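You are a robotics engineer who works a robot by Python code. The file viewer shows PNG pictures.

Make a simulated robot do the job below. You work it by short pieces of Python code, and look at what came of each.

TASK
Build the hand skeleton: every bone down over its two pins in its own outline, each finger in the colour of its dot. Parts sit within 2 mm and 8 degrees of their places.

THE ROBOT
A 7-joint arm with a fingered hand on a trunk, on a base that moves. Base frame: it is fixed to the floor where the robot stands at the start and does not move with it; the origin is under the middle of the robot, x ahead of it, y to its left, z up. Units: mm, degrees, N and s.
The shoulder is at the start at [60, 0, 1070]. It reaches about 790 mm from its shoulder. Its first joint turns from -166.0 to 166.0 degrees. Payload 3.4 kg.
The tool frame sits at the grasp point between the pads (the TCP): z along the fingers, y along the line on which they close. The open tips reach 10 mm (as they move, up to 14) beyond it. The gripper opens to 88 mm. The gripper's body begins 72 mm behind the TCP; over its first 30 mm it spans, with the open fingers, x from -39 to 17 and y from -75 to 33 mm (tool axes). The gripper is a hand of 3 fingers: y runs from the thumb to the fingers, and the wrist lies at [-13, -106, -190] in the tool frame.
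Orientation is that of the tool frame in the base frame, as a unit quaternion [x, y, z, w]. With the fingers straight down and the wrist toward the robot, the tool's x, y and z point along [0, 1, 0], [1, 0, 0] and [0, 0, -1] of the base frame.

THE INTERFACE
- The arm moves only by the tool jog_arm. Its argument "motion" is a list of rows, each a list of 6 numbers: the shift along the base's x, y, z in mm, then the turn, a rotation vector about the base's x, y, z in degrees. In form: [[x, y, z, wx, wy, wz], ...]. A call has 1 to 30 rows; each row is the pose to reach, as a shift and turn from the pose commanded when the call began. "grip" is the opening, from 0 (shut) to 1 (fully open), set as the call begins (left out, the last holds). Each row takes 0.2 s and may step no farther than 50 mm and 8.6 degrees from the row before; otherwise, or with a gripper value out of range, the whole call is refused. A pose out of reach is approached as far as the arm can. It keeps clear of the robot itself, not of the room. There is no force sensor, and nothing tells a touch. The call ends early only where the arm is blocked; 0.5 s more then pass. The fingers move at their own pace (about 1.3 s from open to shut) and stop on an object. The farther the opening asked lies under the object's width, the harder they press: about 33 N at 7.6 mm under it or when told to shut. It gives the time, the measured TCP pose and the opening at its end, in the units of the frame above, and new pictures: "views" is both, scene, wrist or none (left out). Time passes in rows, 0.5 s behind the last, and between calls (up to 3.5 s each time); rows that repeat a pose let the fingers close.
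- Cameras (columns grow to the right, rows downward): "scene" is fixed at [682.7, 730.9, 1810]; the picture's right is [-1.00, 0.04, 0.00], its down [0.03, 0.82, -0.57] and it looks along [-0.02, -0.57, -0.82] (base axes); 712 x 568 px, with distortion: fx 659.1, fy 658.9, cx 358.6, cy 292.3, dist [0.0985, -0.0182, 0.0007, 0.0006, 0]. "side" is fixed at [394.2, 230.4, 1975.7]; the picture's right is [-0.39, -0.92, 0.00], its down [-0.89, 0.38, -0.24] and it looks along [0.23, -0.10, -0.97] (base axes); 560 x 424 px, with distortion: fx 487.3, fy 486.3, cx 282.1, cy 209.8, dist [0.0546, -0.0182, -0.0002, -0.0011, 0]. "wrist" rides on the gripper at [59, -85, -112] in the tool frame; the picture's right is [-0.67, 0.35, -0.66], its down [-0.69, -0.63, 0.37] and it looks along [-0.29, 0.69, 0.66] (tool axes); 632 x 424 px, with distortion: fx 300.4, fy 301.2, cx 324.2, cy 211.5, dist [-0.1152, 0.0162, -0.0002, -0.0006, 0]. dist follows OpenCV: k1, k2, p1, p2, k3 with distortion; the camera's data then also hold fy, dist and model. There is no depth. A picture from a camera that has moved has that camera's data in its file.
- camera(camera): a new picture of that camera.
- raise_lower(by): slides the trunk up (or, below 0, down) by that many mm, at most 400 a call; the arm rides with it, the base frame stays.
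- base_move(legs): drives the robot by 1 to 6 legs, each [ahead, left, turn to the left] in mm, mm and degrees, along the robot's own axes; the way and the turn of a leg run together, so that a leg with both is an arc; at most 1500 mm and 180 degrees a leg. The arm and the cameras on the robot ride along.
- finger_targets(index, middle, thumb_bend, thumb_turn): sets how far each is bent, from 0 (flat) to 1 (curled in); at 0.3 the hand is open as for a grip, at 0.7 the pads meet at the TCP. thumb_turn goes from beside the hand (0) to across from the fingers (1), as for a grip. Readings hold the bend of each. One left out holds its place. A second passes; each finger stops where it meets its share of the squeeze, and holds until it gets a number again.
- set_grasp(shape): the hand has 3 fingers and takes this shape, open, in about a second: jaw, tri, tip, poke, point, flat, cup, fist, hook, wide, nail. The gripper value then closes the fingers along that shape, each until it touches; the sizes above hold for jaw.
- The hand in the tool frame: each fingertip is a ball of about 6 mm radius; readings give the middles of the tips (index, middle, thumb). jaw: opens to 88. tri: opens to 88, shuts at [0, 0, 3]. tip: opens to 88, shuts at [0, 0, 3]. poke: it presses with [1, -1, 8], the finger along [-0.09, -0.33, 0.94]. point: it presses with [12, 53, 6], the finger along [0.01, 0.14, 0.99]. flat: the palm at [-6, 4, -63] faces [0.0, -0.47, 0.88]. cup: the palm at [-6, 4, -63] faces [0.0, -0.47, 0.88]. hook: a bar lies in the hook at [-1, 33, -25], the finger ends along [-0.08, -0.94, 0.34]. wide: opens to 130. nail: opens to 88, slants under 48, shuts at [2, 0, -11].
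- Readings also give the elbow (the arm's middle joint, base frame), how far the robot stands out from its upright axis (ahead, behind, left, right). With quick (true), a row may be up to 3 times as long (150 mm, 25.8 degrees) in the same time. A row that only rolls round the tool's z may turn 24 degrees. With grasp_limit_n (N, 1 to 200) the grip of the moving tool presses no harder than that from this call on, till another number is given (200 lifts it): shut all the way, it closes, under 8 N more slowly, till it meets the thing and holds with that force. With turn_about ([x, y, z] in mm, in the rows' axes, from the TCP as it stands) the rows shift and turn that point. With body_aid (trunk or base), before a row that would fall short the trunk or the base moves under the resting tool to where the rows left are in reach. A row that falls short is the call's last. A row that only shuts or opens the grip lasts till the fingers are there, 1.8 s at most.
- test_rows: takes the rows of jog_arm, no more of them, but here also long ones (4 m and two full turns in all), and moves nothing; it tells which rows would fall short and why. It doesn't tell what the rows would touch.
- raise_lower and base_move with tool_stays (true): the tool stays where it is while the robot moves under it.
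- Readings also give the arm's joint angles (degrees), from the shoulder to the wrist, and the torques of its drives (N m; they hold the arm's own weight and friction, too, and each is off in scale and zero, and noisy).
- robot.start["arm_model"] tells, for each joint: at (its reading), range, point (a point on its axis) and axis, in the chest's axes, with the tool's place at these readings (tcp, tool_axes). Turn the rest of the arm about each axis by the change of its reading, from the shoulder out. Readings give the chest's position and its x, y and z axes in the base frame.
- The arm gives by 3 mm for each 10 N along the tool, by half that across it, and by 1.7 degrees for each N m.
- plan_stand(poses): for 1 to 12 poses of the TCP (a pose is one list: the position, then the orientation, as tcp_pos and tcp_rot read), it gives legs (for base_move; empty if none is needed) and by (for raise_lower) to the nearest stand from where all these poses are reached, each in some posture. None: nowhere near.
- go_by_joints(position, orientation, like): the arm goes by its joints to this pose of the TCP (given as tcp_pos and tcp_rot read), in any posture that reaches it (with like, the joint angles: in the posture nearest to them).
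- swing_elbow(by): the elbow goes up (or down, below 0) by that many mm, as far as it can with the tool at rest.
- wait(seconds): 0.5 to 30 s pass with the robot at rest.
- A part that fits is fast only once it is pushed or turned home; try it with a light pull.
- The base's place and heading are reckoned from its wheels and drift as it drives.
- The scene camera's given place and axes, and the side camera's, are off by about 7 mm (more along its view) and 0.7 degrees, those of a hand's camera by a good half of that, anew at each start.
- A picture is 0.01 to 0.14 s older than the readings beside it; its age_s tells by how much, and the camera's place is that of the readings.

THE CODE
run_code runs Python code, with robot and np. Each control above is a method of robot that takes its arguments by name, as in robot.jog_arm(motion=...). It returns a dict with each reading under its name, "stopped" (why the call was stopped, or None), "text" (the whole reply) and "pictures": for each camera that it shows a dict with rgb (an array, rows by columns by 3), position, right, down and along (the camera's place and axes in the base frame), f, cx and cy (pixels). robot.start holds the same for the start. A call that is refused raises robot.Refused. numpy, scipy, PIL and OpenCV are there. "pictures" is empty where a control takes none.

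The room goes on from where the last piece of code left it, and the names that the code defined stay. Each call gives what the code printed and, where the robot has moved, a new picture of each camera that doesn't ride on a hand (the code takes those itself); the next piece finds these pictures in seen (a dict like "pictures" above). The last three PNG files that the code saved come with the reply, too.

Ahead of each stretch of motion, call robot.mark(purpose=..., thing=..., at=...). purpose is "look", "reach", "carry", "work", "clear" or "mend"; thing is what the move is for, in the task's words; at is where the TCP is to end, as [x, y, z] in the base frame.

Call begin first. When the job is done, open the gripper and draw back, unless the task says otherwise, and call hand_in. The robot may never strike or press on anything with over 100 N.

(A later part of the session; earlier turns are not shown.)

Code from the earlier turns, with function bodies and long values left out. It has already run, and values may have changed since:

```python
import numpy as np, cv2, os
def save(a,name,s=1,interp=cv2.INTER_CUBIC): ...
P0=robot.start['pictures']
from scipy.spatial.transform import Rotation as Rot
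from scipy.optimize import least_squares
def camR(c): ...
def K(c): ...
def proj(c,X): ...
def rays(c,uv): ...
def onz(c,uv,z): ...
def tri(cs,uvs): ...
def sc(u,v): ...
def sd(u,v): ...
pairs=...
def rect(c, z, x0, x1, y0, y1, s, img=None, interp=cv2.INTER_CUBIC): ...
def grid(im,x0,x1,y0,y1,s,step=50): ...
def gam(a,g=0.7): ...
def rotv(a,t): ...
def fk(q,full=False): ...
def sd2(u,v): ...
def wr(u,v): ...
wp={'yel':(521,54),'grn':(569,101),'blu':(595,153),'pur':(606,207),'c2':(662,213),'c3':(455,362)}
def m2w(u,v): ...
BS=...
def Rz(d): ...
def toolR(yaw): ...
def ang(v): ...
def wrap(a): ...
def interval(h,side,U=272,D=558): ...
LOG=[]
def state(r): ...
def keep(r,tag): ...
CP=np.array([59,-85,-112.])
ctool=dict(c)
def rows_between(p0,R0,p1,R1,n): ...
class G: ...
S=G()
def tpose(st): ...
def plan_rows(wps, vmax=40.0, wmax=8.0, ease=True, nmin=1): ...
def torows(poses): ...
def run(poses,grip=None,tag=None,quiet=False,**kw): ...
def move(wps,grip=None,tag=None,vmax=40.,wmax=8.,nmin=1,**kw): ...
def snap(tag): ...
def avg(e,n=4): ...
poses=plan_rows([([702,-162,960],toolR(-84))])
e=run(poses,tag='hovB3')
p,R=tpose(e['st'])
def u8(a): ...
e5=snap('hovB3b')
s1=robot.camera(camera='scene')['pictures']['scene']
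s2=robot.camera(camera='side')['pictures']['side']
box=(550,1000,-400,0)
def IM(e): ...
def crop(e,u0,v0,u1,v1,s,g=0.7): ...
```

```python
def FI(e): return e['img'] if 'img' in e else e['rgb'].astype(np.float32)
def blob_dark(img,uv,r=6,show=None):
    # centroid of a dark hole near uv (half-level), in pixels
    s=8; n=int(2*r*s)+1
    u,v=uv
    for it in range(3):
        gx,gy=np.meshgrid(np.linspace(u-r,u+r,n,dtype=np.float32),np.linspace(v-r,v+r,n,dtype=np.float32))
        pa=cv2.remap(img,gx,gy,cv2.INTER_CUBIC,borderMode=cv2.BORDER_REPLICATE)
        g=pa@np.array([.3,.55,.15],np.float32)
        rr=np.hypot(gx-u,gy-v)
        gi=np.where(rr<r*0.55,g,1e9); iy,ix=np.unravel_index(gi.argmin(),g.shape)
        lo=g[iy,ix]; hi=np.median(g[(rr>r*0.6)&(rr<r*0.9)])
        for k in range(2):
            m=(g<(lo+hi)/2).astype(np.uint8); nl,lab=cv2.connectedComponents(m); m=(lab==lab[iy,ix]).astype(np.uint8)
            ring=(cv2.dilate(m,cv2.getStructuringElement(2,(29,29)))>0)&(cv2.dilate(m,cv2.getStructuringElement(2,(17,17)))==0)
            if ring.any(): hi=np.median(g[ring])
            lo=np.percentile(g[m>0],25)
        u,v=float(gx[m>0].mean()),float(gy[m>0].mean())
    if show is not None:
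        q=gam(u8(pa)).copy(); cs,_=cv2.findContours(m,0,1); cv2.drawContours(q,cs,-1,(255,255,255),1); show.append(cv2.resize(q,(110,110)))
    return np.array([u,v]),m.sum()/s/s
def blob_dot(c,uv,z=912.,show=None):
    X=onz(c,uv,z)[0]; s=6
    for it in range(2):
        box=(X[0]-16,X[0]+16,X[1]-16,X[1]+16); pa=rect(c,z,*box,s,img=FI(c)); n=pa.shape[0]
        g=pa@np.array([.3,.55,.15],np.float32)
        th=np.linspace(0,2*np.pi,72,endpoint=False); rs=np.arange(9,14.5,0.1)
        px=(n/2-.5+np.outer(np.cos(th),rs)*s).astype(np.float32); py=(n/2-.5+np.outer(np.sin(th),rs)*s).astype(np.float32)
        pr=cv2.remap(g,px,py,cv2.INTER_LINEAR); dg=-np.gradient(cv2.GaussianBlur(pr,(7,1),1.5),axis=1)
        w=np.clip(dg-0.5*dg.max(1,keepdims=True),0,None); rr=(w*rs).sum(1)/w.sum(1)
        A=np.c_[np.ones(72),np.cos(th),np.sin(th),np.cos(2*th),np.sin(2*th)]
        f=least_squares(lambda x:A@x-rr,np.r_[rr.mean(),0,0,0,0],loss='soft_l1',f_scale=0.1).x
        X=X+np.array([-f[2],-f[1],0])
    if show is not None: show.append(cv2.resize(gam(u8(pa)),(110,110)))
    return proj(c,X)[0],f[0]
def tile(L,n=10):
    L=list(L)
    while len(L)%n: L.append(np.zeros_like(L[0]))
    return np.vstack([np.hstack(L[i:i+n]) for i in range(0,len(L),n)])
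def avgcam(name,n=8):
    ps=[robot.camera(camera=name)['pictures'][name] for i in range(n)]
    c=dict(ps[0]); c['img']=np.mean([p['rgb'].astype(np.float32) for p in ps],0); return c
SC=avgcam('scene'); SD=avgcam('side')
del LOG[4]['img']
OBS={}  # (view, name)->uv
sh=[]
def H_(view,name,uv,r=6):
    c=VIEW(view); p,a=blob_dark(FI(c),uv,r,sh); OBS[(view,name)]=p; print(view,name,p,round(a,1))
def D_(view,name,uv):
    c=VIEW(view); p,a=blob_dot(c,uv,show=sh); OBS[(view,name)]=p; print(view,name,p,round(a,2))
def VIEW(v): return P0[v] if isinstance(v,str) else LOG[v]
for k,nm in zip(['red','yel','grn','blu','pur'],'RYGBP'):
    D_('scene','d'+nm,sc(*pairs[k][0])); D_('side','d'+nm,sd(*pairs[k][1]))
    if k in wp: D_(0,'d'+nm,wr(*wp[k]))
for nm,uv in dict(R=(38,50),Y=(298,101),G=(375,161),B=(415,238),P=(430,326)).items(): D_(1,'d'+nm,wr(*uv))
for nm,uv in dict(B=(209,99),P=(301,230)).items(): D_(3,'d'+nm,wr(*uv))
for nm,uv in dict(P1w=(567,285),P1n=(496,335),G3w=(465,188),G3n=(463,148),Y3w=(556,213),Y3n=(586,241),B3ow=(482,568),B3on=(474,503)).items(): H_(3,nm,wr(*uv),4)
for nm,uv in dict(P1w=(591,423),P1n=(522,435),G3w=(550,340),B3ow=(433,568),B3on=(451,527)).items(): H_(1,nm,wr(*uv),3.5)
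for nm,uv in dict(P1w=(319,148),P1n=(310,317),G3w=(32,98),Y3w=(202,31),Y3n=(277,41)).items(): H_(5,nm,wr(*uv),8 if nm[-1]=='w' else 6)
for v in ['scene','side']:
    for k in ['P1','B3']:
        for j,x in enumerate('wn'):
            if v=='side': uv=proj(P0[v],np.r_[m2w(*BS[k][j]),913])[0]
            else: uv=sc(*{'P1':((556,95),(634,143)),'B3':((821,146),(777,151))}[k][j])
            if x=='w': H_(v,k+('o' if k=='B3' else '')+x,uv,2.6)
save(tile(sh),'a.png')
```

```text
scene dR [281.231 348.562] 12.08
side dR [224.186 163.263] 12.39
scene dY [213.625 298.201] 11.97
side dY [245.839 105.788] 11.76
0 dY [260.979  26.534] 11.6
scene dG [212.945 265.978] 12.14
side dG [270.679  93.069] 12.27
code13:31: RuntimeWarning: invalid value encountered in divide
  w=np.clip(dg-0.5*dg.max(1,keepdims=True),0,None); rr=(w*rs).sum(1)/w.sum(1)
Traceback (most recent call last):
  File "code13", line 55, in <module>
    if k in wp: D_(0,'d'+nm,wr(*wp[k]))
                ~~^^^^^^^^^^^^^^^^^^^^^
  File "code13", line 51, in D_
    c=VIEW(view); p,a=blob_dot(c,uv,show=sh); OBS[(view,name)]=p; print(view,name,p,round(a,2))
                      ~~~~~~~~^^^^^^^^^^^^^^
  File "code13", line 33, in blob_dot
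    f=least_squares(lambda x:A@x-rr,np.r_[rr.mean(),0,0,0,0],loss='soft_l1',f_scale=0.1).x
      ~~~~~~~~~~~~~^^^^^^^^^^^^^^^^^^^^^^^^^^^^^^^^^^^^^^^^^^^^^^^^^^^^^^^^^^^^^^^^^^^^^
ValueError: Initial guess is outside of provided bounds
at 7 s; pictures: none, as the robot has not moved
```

```python
def blob_dot(c,uv,z=912.,show=None):
    X=onz(c,uv,z)[0]; s=6
    for it in range(3):
        box=(X[0]-16,X[0]+16,X[1]-16,X[1]+16); pa=rect(c,z,*box,s,img=FI(c)); n=pa.shape[0]
        th=np.linspace(0,2*np.pi,72,endpoint=False); rs=np.arange(7.5,14.5,0.1)
        px=(n/2-.5+np.outer(np.cos(th),rs)*s).astype(np.float32); py=(n/2-.5+np.outer(np.sin(th),rs)*s).astype(np.float32)
        # saturation-like channel: how much of the dot's own colour there is
        col=pa[n//2-20:n//2+20,n//2-20:n//2+20].reshape(-1,3).mean(0); wh=np.array([1,.85,.68]); wh/=np.linalg.norm(wh)
        d=col-(col@wh)*wh; g=(pa@(d/(d@d))).astype(np.float32)
        pr=np.clip(cv2.remap(g,px,py,cv2.INTER_LINEAR),-0.2,1.2); rr=np.array([rs[np.argmax(p<0.5)] for p in pr])-0.05
        A=np.c_[np.ones(72),np.cos(th),np.sin(th),np.cos(2*th),np.sin(2*th)]
        f=least_squares(lambda x:A@x-rr,np.r_[rr.mean(),0,0,0,0],loss='soft_l1',f_scale=0.15).x
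        X=X+np.array([-f[2],-f[1],0])
    if show is not None: show.append(cv2.resize(gam(u8(pa)),(110,110)))
    return proj(c,X)[0],f[0]
OBS={}; sh=[]
for k,nm in zip(['red','yel','grn','blu','pur'],'RYGBP'):
    D_('scene','d'+nm,sc(*pairs[k][0])); D_('side','d'+nm,sd(*pairs[k][1]))
    if k in wp: D_(0,'d'+nm,wr(*wp[k]))
for nm,uv in dict(R=(38,50),Y=(298,101),G=(375,161),B=(415,238),P=(430,326)).items(): D_(1,'d'+nm,wr(*uv))
for nm,uv in dict(B=(209,99),P=(301,230)).items(): D_(3,'d'+nm,wr(*uv))
for nm,uv in dict(P1w=(567,285),P1n=(496,335),G3w=(465,188),G3n=(463,148),Y3w=(556,213),Y3n=(586,241),B3ow=(482,568),B3on=(474,503)).items(): H_(3,nm,wr(*uv),4)
for nm,uv in dict(P1w=(591,423),P1n=(522,435),G3w=(550,340),B3ow=(433,568),B3on=(451,527)).items(): H_(1,nm,wr(*uv),3.5)
for nm,uv in dict(P1w=(319,148),P1n=(310,317),G3w=(32,98),Y3w=(202,31),Y3n=(277,41)).items(): H_(5,nm,wr(*uv),8 if nm[-1]=='w' else 6)
for v in ['scene','side']:
    for k in ['P1','B3']:
        if v=='side': uv=proj(P0[v],np.r_[m2w(*BS[k][0]),913])[0]
        else: uv=sc(*{'P1':((556,95),(634,143)),'B3':((821,146),(777,151))}[k][0])
        H_(v,k+('o' if k=='B3' else '')+'w',uv,2.6)
save(tile(sh),'a.png')
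save(crop(LOG[5],265,195,385,345,9),'b.png')
```

```text
scene dR [281.25  348.533] 9.78
side dR [224.171 163.198] 9.79
scene dY [213.673 298.138] 9.74
side dY [245.835 105.752] 9.56
0 dY [261.141  26.61 ] 9.84
scene dG [212.994 265.977] 9.97
side dG [270.73   93.093] 10.04
0 dG [284.235  50.041] 9.81
scene dB [234.609 237.954] 10.04
side dB [299.424  95.206] 10.37
0 dB [297.188  75.962] 9.88
scene dP [266.819 215.891] 9.77
side dP [327.901 106.756] 9.9
0 dP [302.764 103.006] 9.88
1 dR [18.939 24.933] 10.06
1 dY [148.983  50.108] 9.87
1 dG [187.634  80.382] 9.88
1 dB [207.495 118.617] 9.86
1 dP [214.946 162.608] 9.89
3 dB [104.618  49.012] 9.68
3 dP [150.33  114.418] 9.95
3 P1w [282.939 142.335] 8.4
3 P1n [247.65  167.004] 6.2
3 G3w [232.614  93.392] 8.9
3 G3n [231.484  73.359] 5.3
3 Y3w [277.466 106.424] 6.6
3 Y3n [292.916 118.928] 3.8
3 B3ow [240.371 283.384] 20.9
3 B3on [236.93  251.323] 8.8
1 P1w [295.631 212.839] 4.7
1 P1n [260.886 217.1  ] 3.6
1 G3w [274.695 169.75 ] 4.7
1 B3ow [216.302 283.562] 10.5
1 B3on [224.904 263.368] 4.6
5 P1w [159.223  73.565] 29.0
5 P1n [154.942 158.543] 21.5
5 G3w [15.825 49.013] 54.2
5 Y3w [100.786  15.366] 28.7
5 Y3n [138.116  20.191] 11.3
scene P1w [254.651 161.144] 4.3
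scene B3ow [342.923 178.212] 6.3
side P1w [377.336  74.904] 3.0
side B3ow [388.657 143.341] 3.2
at 7 s; pictures: a.png, b.png
```

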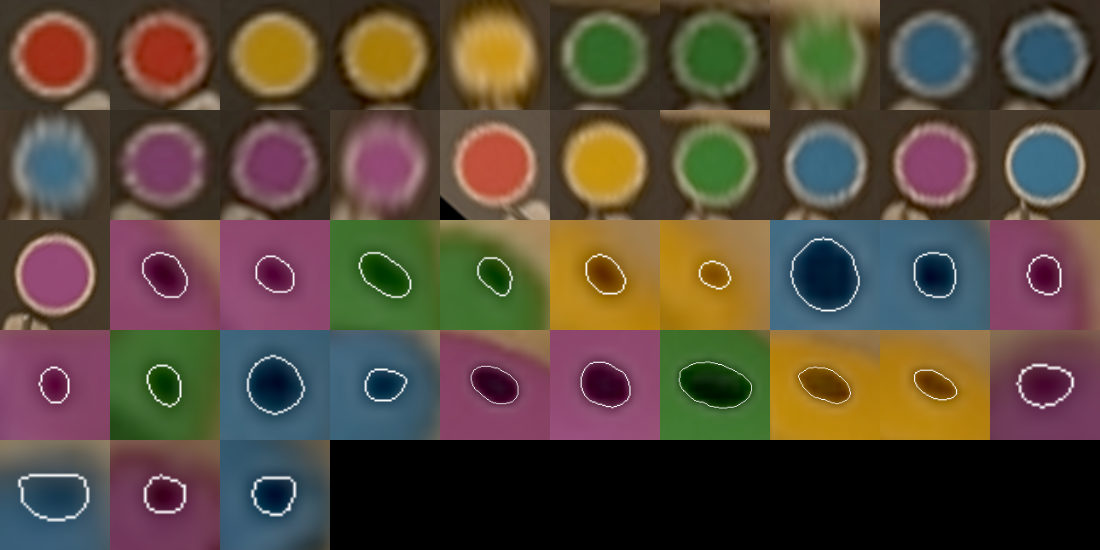

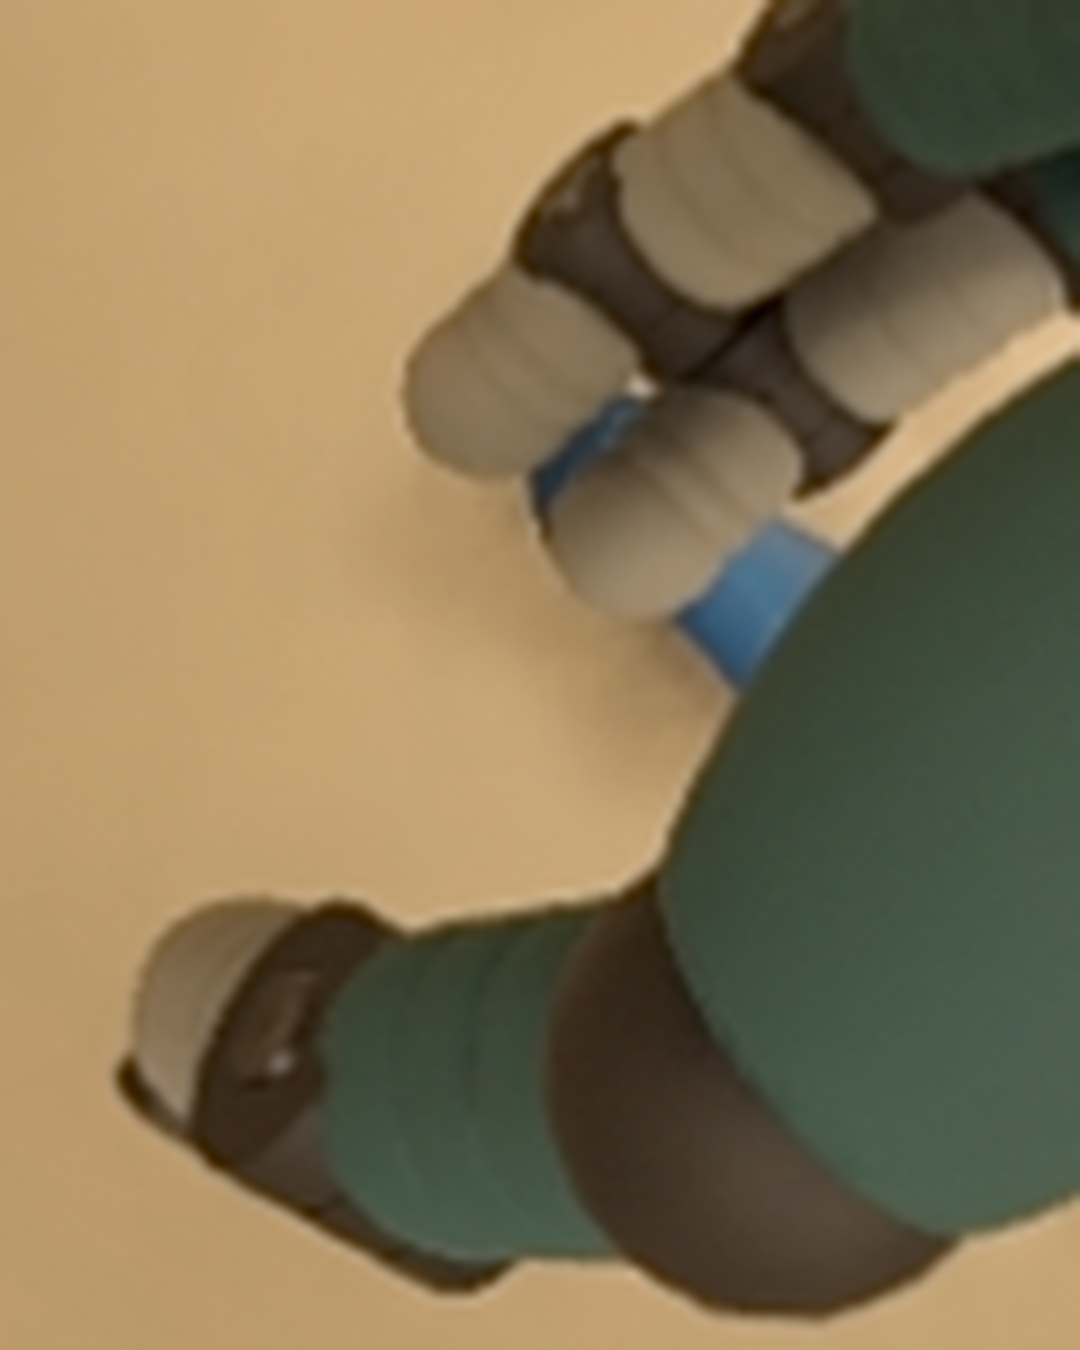

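```python
def fit_ball(img,uv,r,a0,a1):
    g=img@np.array([.5,.4,.1],np.float32); c=np.array(uv,float)
    for it in range(4):
        th=np.radians(np.linspace(a0,a1,40)); rs=np.arange(-2.5,2.51,0.1)+r
        px=(c[0]+np.outer(np.cos(th),rs)).astype(np.float32); py=(c[1]+np.outer(np.sin(th),rs)).astype(np.float32)
        pr=cv2.remap(g,px,py,cv2.INTER_CUBIC); d=np.abs(np.gradient(cv2.GaussianBlur(pr,(9,1),2.5),axis=1))
        rr=rs[d.argmax(1)]; pts=c+np.c_[np.cos(th),np.sin(th)]*rr[:,None]
        f=least_squares(lambda x:np.r_[np.hypot(*(pts-x[:2]).T)-x[2],(x[2]-r)*2],np.r_[c,r],loss='soft_l1',f_scale=0.2).x; c=f[:2]
    return c,f[2]
TIPS=[]
for v,L in [(3,[((319.3,237.9),9.9,50,240),((335.2,253.9),9.6,40,230),((291.6,306.8),12.2,160,300)]),(1,[((335.4,208.6),9.,80,240),((348.9,223.9),8.8,40,230),((266.6,356.6),13.4,150,250)])]:
    for j,(uv,r,a0,a1) in enumerate(L):
        c,rr=fit_ball(FI(LOG[v]),uv,r,a0,a1); X=np.array(LOG[v]['st']['fingertips'][j]); TIPS.append((X,c)); print(v,j,c,rr,proj(ctool,X)[0],rr/300*np.linalg.norm(X-CP))
# nominal camera rotation in the tool frame, averaged
Rs=[camR(LOG[i])@tpose(LOG[i]['st'])[1] for i in (0,1,3,5)]
RC0=Rot.from_matrix(Rs).mean().as_matrix(); print(RC0,[np.degrees(Rot.from_matrix(x@RC0.T).magnitude()).round(2) for x in Rs])
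for i in (0,1,3,5):
    e=LOG[i]; p,R=tpose(e['st']); Rc=camR(e).T@RC0; pc=e['position']-Rc@CP
    print(i,p,pc,Rot.from_matrix(Rc@R.T).as_rotvec(degrees=True), e.get('cmd',[None])[0])
```

```text
3 0 [318.787 238.179] 9.809494492254558 [321.328 230.448] 5.484498809975038
3 1 [334.976 253.705] 9.675426231706226 [339.282 247.089] 5.556844925860012
3 2 [292.552 307.364] 13.459031044861888 [293.974 305.415] 6.3655889283755
1 0 [334.945 209.435] 8.742438613184769 [338.679 200.695] 5.354056700620879
1 1 [348.668 224.571] 8.789670390768304 [351.845 216.73 ] 5.566684074158059
1 2 [267.85  358.727] 15.260361956993954 [269.797 360.923] 6.76993298631564
[[-0.67   0.348 -0.655]
 [-0.685 -0.63   0.366]
 [-0.285  0.694  0.661]] [np.float64(0.09), np.float64(0.16), np.float64(0.11), np.float64(0.14)]
0 [ 377.1 -144.7 1144.8] [ 377.269 -145.116 1143.567] [-0.081  0.011 -0.026] None
1 [ 631.3 -145.4 1144.9] [ 630.803 -145.686 1143.594] [0.151 0.03  0.02 ] None
3 [ 670.  -147.2 1028.5] [ 669.096 -145.685 1029.505] [0.007 0.051 0.098] [ 670. -145. 1030.]
5 [ 703.  -162.9  961.5] [ 701.475 -163.73   960.077] [-0.104  0.033 -0.092] [ 702. -162.  960.]
at 7 s; pictures: none, as the robot has not moved
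```

```python
def rv(x): return Rot.from_rotvec(np.radians(x)).as_matrix()
def readpose(e):
    p,R=tpose(e['st']); Rc=camR(e).T@RC0; pc=e['position']-Rc@CP
    return (p+pc)/2, Rot.from_matrix([R,Rc]).mean().as_matrix()
def mkcam(base,pos,Rwc):
    c={k:base[k] for k in('f','fy','cx','cy','dist','rgb')}
    if 'img' in base: c['img']=base['img']
    c.update(position=np.array(pos,float),right=Rwc[0],down=Rwc[1],along=Rwc[2]); return c
def handeye(x): return CP+x[:3], rv(x[3:])@RC0
def wcam(e,p,R,he):
    cp,Rc=handeye(he); return mkcam(e,p+R@cp,Rc@R.T)
OBS.pop(('scene','B3ow'),None); OBS.pop((3,'Y3n'),None) if False else None
names=sorted({n for v,n in OBS}); wv=sorted({v for v,n in OBS if not isinstance(v,str)})
X0={}
for n in names:
    vs=[v for v,m in OBS if m==n]; X0[n]=tri([VIEW(v) for v in vs],[OBS[v,n] for v in vs])[0]
def unpack(x):
    he=x[:6]; cams={}; k=6
    for v in('scene','side'):
        cams[v]=mkcam(P0[v],P0[v]['position']+x[k:k+3],rv(x[k+3:k+6])@camR(P0[v])); k+=6
    so=x[k:k+3];k+=3
    for v in wv:
        p,R=readpose(LOG[v]); p=p+x[k:k+3]; R=rv(x[k+3:k+6])@R; k+=6
        if v==0: p=Rz(so[2])@p+np.r_[so[:2],0]; R=Rz(so[2])@R
        cams[v]=wcam(LOG[v],p,R,he)
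    pts={n:X0[n]+x[k+3*i:k+3*i+3] for i,n in enumerate(names)}
    return he,cams,so,pts
def res(x):
    he,cams,so,pts=unpack(x); r=[x[:3]/3,x[3:6]/0.35,x[6:9]/8,x[9:12]/0.7,x[12:15]/8,x[15:18]/0.7,so/np.array([5,5,.5])]
    k=21
    for v in wv: r+=[x[k:k+3]/0.7,x[k+3:k+6]/0.1]; k+=6
    for (v,n),uv in OBS.items(): r.append((proj(cams[v],pts[n])[0]-uv)/0.15)
    zs=np.array([pts['d'+c][2] for c in 'RYGBP']); r.append((zs-zs.mean())/0.1)
    ct=wcam(LOG[0],np.zeros(3),np.eye(3),he)
    for j,(X,uv) in enumerate(TIPS): r.append((proj(ct,X)[0]-uv)/(0.8 if j%3<2 else 2))
    return np.concatenate(r)
n=21+6*len(wv)+3*len(names)
f=least_squares(res,np.zeros(n),loss='soft_l1'); he,cams,so,pts=unpack(f.x)
cov=np.linalg.inv(f.jac.T@f.jac); sg=np.sqrt(np.diag(cov))
print('cost',f.cost,'he',he,sg[:6]); print('fixed',f.x[6:18],'so',so); print(f.x[21:21+6*len(wv)].reshape(-1,6))
for i,nm in enumerate(names): print(nm,pts[nm],sg[21+6*len(wv)+3*i:][:3])
print([(k,(proj(cams[k[0]],pts[k[1]])[0]-uv).round(2).tolist()) for k,uv in OBS.items() if np.abs(proj(cams[k[0]],pts[k[1]])[0]-uv).max()>0.25])
ct=wcam(LOG[0],np.zeros(3),np.eye(3),he); print([(proj(ct,X)[0]-uv).round(1).tolist() for X,uv in TIPS])
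```

```text
cost 9.500605718220573 he [ 4.333 -2.396 -8.948  0.11   0.273  0.307] [0.791 0.914 0.874 0.195 0.149 0.207]
fixed [ 3.145  2.164 -2.502 -0.209  0.186  0.041 -3.562 -3.988  1.209  0.13   0.312 -0.099] so [-3.009  0.035  0.205]
[[-0.051  0.001 -0.018 -0.     0.007  0.01 ]
 [ 0.098 -0.516  0.045 -0.05  -0.01  -0.022]
 [ 0.169  0.125 -0.009  0.04   0.021  0.009]
 [-0.218  0.336 -0.009 -0.005 -0.017 -0.006]]
B3on [ 716.056 -158.137  912.319] [0.793 1.024 1.752]
B3ow [ 688.102 -161.985  911.988] [0.694 0.998 1.695]
G3n [ 488.996    3.512 1266.956] [7006256.301 2328890.91  5646775.955]
G3w [ 897.954 -145.948  912.58 ] [1.754 1.466 2.143]
P1n [ 806.634 -167.279  912.886] [0.824 1.093 1.377]
P1w [ 856.931 -212.81   912.575] [1.024 1.355 1.491]
Y3n [ 902.538 -230.401  911.912] [1.54  1.765 1.851]
Y3w [ 911.167 -206.725  912.037] [1.758 1.783 2.037]
dB [880.603 -19.237 915.795] [1.314 1.316 1.506]
dG [912.447  41.514 915.792] [1.584 1.501 1.513]
dP [826.792 -69.148 915.787] [1.032 1.106 1.503]
dR [791.426 207.699 915.787] [1.937 1.66  1.513]
dY [905.176 108.11  915.782] [1.784 1.606 1.518]
[]
[[-0.4, -0.2], [0.4, -0.1], [-0.9, 1.7], [0.4, -0.3], [-0.7, -0.4], [0.9, 1.7]]
at 7 s; pictures: none, as the robot has not moved
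```

```python
HE=he.copy(); ZB=915.8
CS=mkcam(SC,cams['scene']['position'],camR(cams['scene'])); CD=mkcam(SD,cams['side']['position'],camR(cams['side']))
def edge_line(c,a,b,z,w=14,img=None):
    # brightness profile across the line a-b on plane z
    a=np.array(a,float);b=np.array(b,float); t=(b-a)/np.linalg.norm(b-a); n=np.array([t[1],-t[0]])
    ds=np.arange(-w,w,0.1); out=[]
    for f0,f1 in[(0,.33),(.33,.66),(.66,1)]:
        ss=np.linspace(f0,f1,60); P=a+ss[:,None,None]*(b-a)+ds[None,:,None]*n
        uv=proj(c,np.c_[P.reshape(-1,2),np.full(P.size//2,z)]).astype(np.float32).reshape(60,-1,2)
        pr=cv2.remap(FI(c)@np.array([.4,.45,.15],np.float32),uv[...,0],uv[...,1],cv2.INTER_CUBIC).mean(0)
        g=np.abs(np.gradient(pr)); w_=np.clip(g-0.5*g.max(),0,None); out.append((w_*ds).sum()/w_.sum())
    return np.array(out),(c['position'][:2]-(a+b)/2)@n,c['position'][2]-z
print('left'); 
for v in['scene','side']: print(v,edge_line(cams[v],(610,253),(920,223),ZB,20))
print('front')
for v in['scene','side',0]: print(v,edge_line(cams[v],(560,-60),(575,100),ZB,20))
print('right')
for v in['scene','side',0,1,3]: print(v,edge_line(cams[v],(620,-86),(880,-111),ZB,20))
box=(620,700,-280,-200)
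save(np.hstack([grid(gam(u8(rect(c,912.2,*box,8,img=c['img']))),*box,8,10) for c in(CS,CD)]),'a.png')
box=(600,960,-130,260)
save(grid(gam(u8(rect(cams[1],ZB,*box,3.5))),*box,3.5,50),'b.png')
```

```text
left
scene (array([-9.137, -8.623, -8.061]), np.float64(-485.13786876262907), np.float64(891.6982969342944))
side (array([-1.352, -0.766, -0.023]), np.float64(47.59444086666095), np.float64(1061.1091895013142))
front
scene (array([-2.543, -3.112, 10.149]), np.float64(51.270675726216304), np.float64(891.6982969342944))
side (array([-1.308, -6.075, -0.9  ]), np.float64(-195.3569400962096), np.float64(1061.1091895013142))
0 (array([-12.374, -13.607, -13.104]), np.float64(-269.77784042584705), np.float64(349.2879332894272))
right
scene (array([-0.307,  0.14 ,  0.61 ]), np.float64(-821.6063355743225), np.float64(891.6982969342944))
side (array([0.341, 1.004, 1.58 ]), np.float64(-289.02473018160725), np.float64(1061.1091895013142))
0 (array([1.908, 2.376, 2.678]), np.float64(26.174727791977293), np.float64(349.2879332894272))
1 (array([0.753, 1.276, 1.935]), np.float64(-4.811000648914113), np.float64(349.05023607845374))
3 (array([0.377, 0.982, 1.658]), np.float64(-42.46888546527678), np.float64(234.3102305639186))
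at 7 s; pictures: a.png, b.png
```

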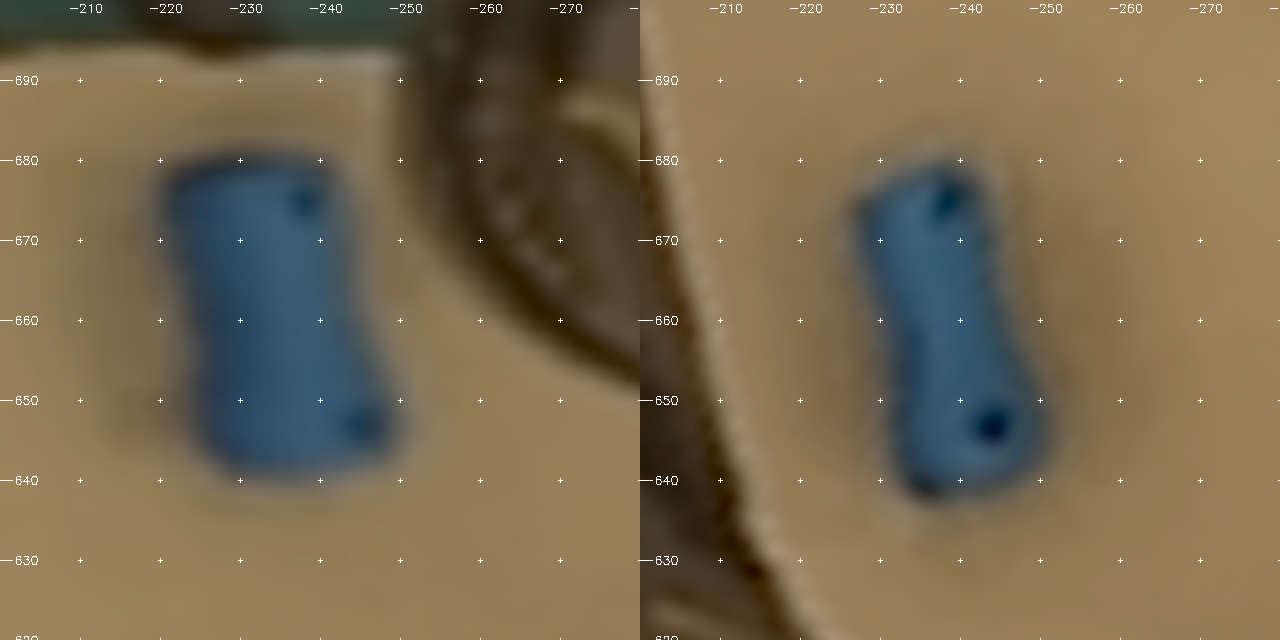

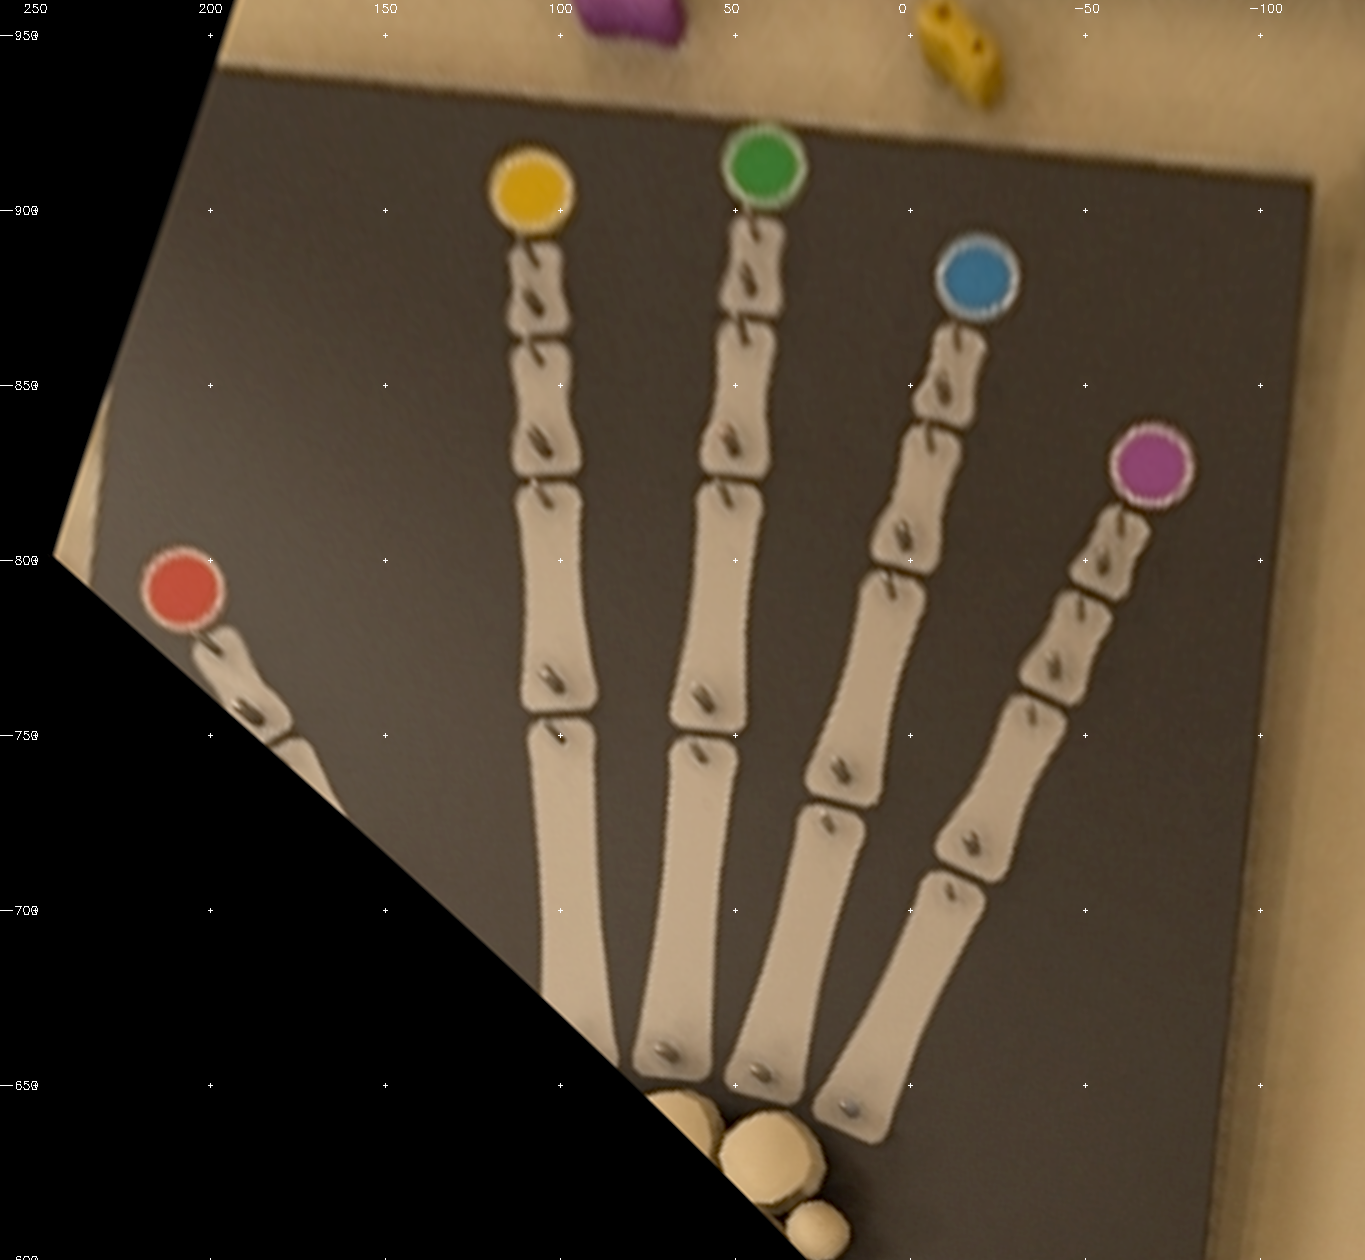

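```python
ZC=901.6; ZT=912.2
CT=wcam(LOG[0],np.zeros(3),np.eye(3),HE)
for dz in (0,10,20,30,40,50): print(dz,proj(CT,[[12,0,dz],[-16,0,dz]]).round().tolist())
hw=np.array([646.7,-244.3]); hn=np.array([674.9,-238.3]); d=(hn-hw)/np.linalg.norm(hn-hw); c=(hw+hn)/2+1.5*d
yaw=ang(d)-90
robot.mark(purpose='reach',thing='blue middle bone',at=[float(c[0]),float(c[1]),912])
e=move([(np.r_[c,945],toolR(yaw))],tag='hovB3c'); avg(e)
save(crop(e,230,190,390,350,6),'a.png'); print(e['i'])
```

```text
0 [[298.0, 258.0], [333.0, 291.0]]
10 [[287.0, 263.0], [321.0, 294.0]]
20 [[277.0, 267.0], [310.0, 297.0]]
30 [[267.0, 271.0], [300.0, 300.0]]
40 [[259.0, 275.0], [291.0, 302.0]]
50 [[251.0, 278.0], [282.0, 304.0]]
t 8.2 tcp [ 661.6 -243.6  945. ] err [-0.667 -2.612  0.   ] rot [ 0.38 -0.31  0.28] open 33.3 q [43.4, 12.6, 19.8, 119.9, -58.8, 36.0, 93.2] trunk [-543.0, 47.0]
6
at 8 s; pictures: scene, side, a.png
```

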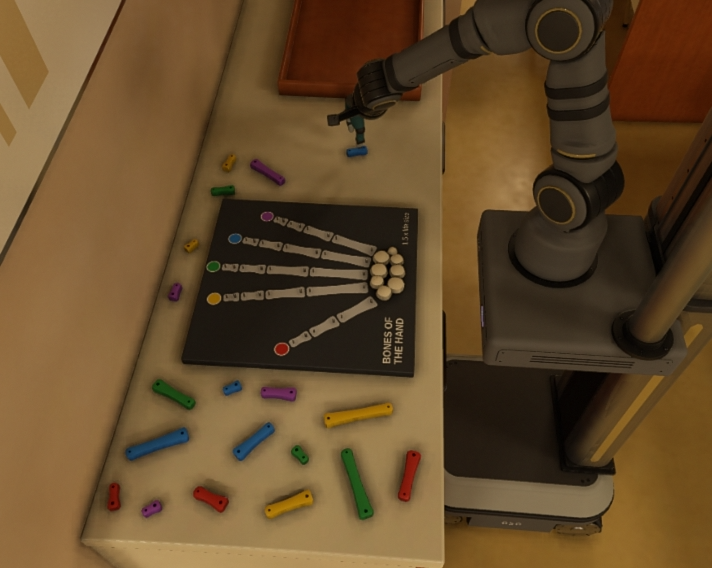

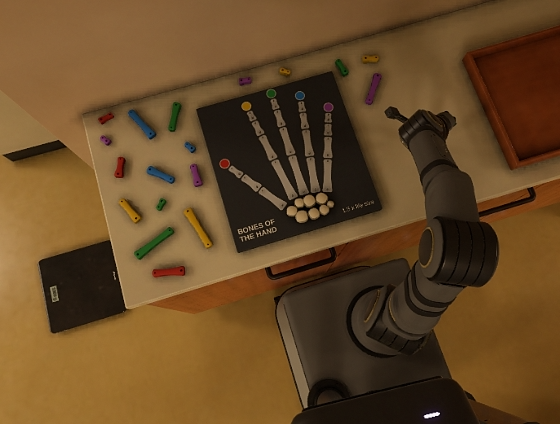

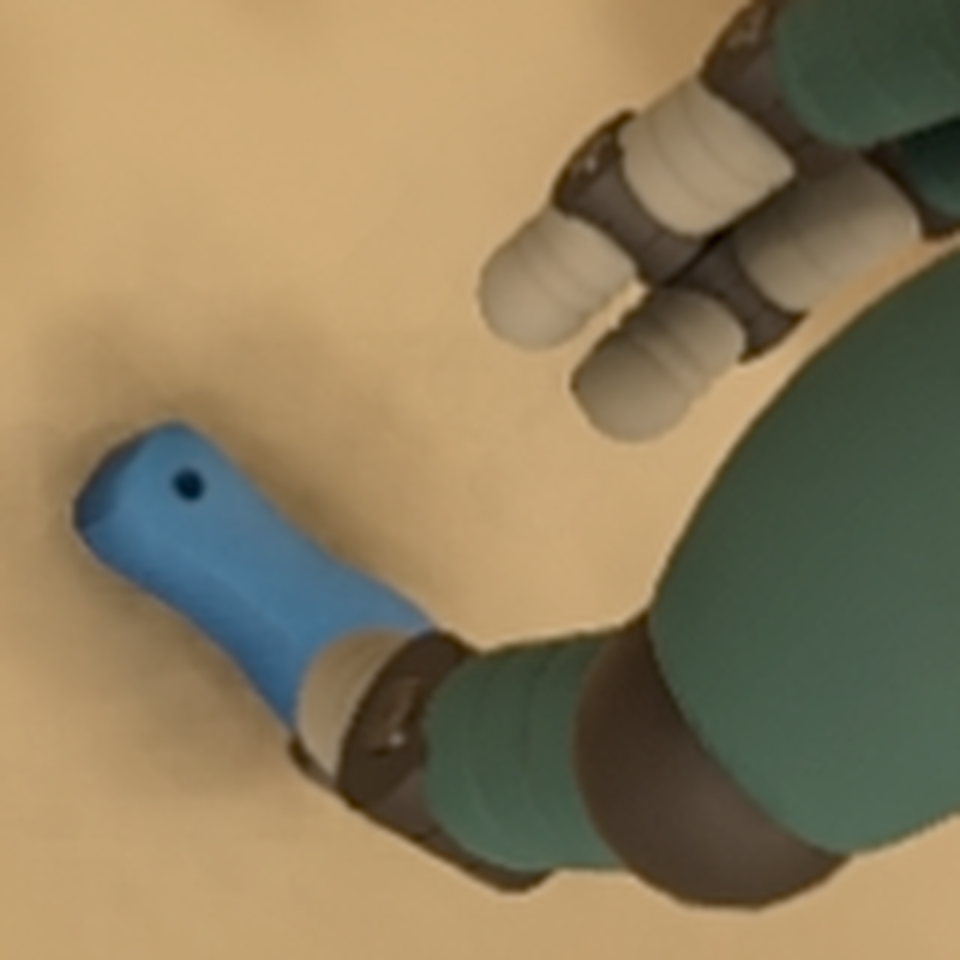

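```python
def cam_of(e): p,R=readpose(e); return wcam(e,p,R,HE)
uv,a=blob_dark(FI(e),(230+189/6-.5,190+484/6-.5),6); print(uv,a,onz(cam_of(e),uv,ZT), hn)
def show_err(idx):
    for i in idx:
        e=LOG[i]
        if 'cmd' not in e: continue
        p,R=readpose(e); q=e['st']['joint angles']; pf,Rf=fk(q); 
        ch=np.array(e['st']['chest position']); Rch=Rot.from_matrix(np.array(e['st']['chest axes']).T).as_matrix()
        print(i,e['tag'],p-e['cmd'][0],Rot.from_matrix(R@e['cmd'][1].T).as_rotvec(degrees=True),'fk',ch+Rch@pf-e['cmd'][0],Rot.from_matrix(Rch@Rf@e['cmd'][1].T).as_rotvec(degrees=True))
show_err(range(len(LOG)))
save(gam(IM(e)),'a.png',2)
```

```text
[260.958 270.337] 20.015625 [[ 675.109 -238.864  912.2  ]] [ 674.9 -238.3]
3 in1b [-0.452 -1.443 -0.997] [ 0.109 -0.178  0.075] fk [ 0.378 -1.302 -0.611] [ 0.169 -0.117  0.168]
4 hovB3 [ 0.254 -1.294  0.854] [ 0.275  0.149 -0.076] fk [ 0.344 -0.87   0.759] [ 0.345  0.125 -0.048]
5 hovB3b [ 0.237 -1.315  0.788] [ 0.285  0.149 -0.087] fk [ 0.344 -0.87   0.759] [ 0.345  0.125 -0.048]
6 hovB3c [-1.549 -2.238 -0.348] [ 0.338 -0.298  0.224] fk [-1.411 -2.813  0.851] [ 0.314 -0.266  0.164]
at 8 s; pictures: a.png
```

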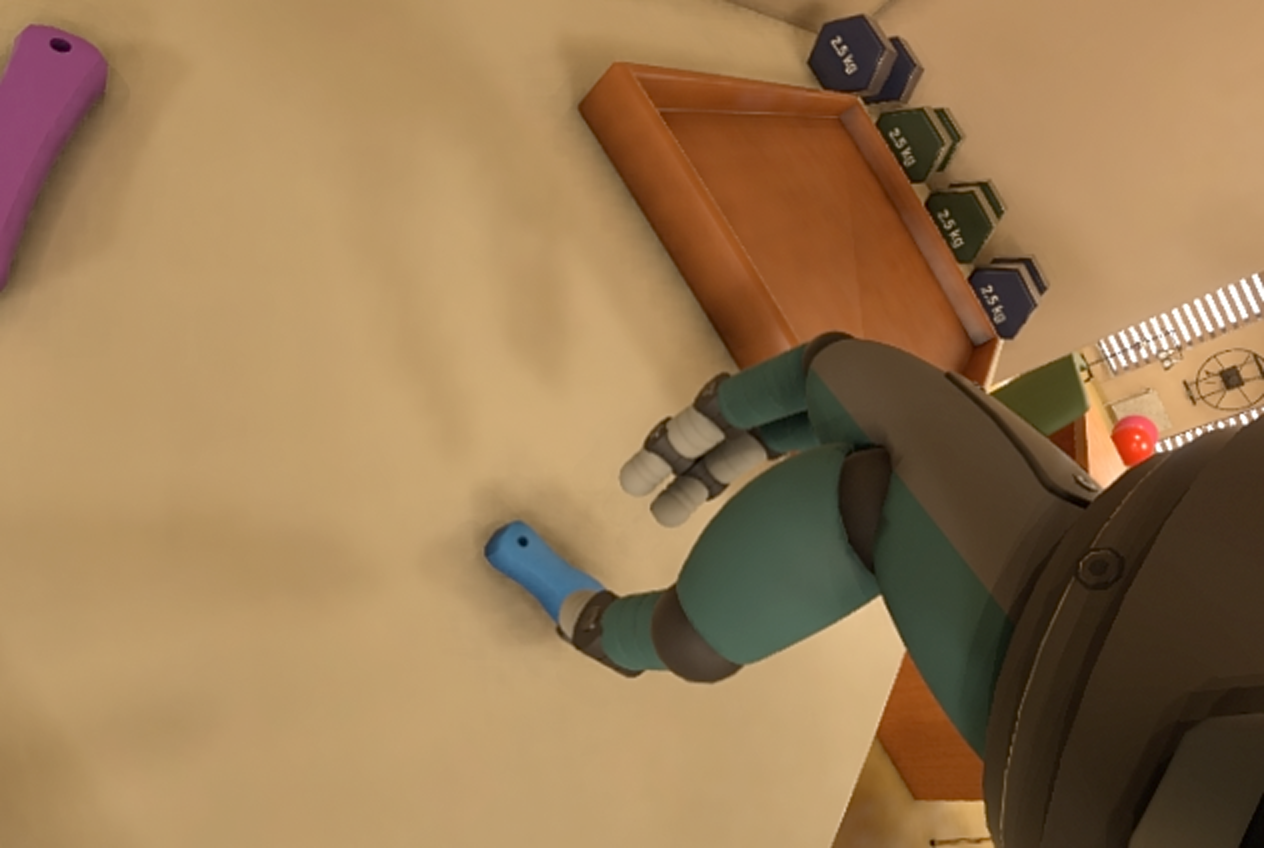

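```python
S.p=S.p+np.array([-0.4,-1.5,0]); S.R=rv([0.25,-0.1,0.05])@S.R
e=move([(np.r_[c+[0.1,-0.3],912.8],toolR(yaw))],tag='downB3',vmax=14); avg(e)
show_err([e['i']])
save(crop(e,250,200,390,340,7),'a.png'); print(e['i'])
```

```text
t 9.5 tcp [ 663.3 -242.   912.3] err [ 0.933 -0.712 -0.5  ] rot [-0.01  0.11  0.16] open 33.3 q [43.4, 18.3, 21.0, 120.7, -69.1, 35.5, 104.2] trunk [-543.0, 47.0]
7 downB3 [ 0.307 -0.038 -1.28 ] [-0.003  0.094  0.114] fk [ 1.564  0.313 -1.511] [0.034 0.078 0.118]
7
at 9 s; pictures: scene, side, a.png
```

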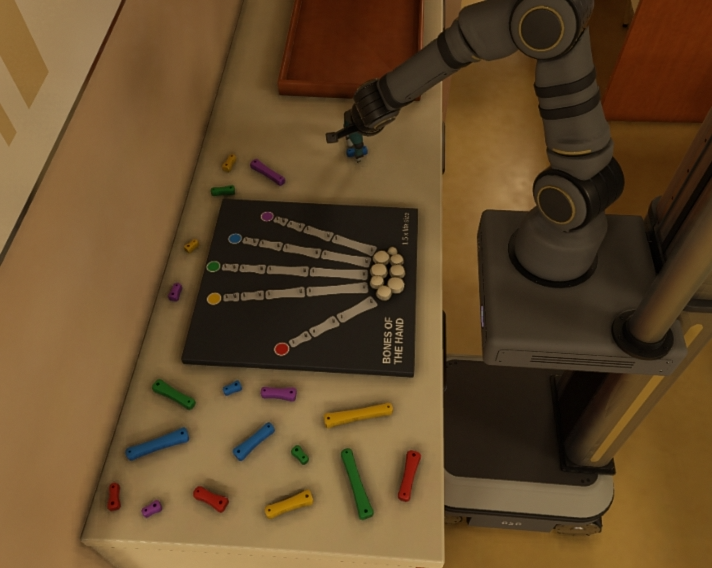

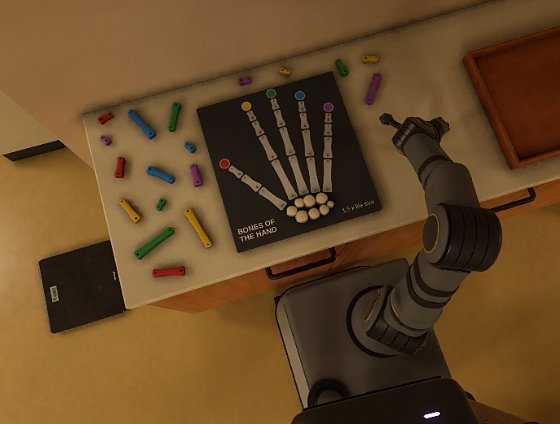

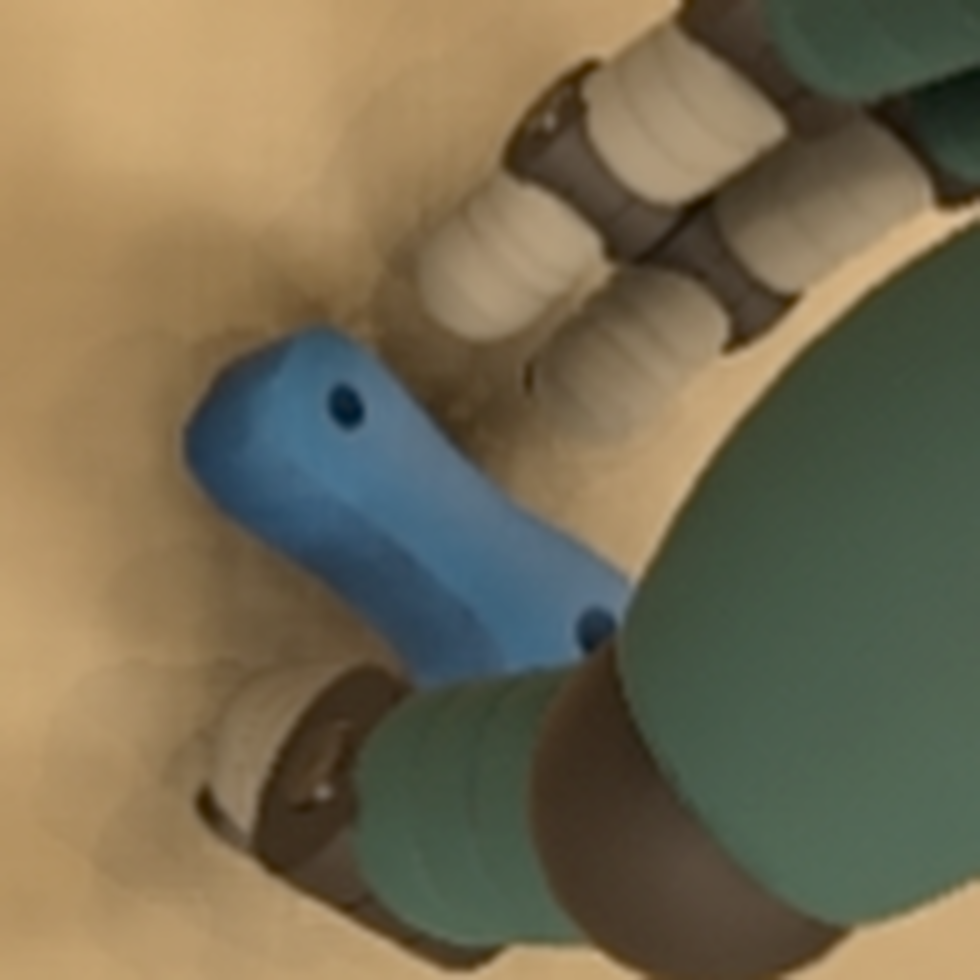

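```python
uvn,a=blob_dark(FI(e),(250+346/7-.5,200+407/7-.5),6); uvw=np.array([250+595/7-.5,200+630/7-.5])
print(uvn,onz(cam_of(e),[uvn,uvw],ZT),tri([cam_of(LOG[6]),cam_of(e)],[uv,uvn]))
r=run([(S.p,S.R)],grip=0,grasp_limit_n=15)
e=snap('gripB3'); avg(e); print(S.r['text'])
save(crop(e,250,200,390,340,7),'a.png'); print(e['i'])
```

```text
[298.908 257.605] [[ 674.265 -239.053  912.2  ]
 [ 647.172 -245.421  912.2  ]] (array([ 675.265, -237.152,  914.764]), [0.34923964683812925, 0.3492396468382298])
t 11.0 tcp [ 663.5 -241.7  912.5] err [ 1.133 -0.412 -0.3  ] rot [ 0.01 -0.11  0.28] open 9.3 q [43.4, 18.2, 21.0, 120.7, -69.1, 35.5, 104.1] trunk [-543.0, 47.0]
clock: 11.0
tcp_pos: [663.5, -241.7, 912.5]
tcp_rot: [0.994, 0.107, 0.001, 0.0]
opening: 9.3
shape: jaw
bend: [0.7, 0.69, 0.63, 1.0]
fingertips: [[4.9, 6.1, 3.3], [-8.5, 8.1, 2.7], [0.1, -13.9, 2.7]]
joint angles: [43.4, 18.2, 21.0, 120.7, -69.1, 35.5, 104.1]
joint torques: [0.99, -8.49, 0.52, -4.25, -0.16, 0.05, -0.06]
elbow: [413.7, -49.4, 1305.0]
joints allow a turn about the tool's z of: [150.0, -30.0]
trunk travel left (down, up): [-543.0, 47.0]
robot x, y, heading: [272.7, 33.2, -5.3]
stands out: [461.0, 266.0, 259.0, 282.0]
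chest position: [269.8, 34.0, 1069.8]
chest axes: [[0.9956, -0.0932, 0.0004], [0.0932, 0.9956, -0.0003], [-0.0004, 0.0003, 1.0]]
8
at 11 s; pictures: scene, side, a.png
```

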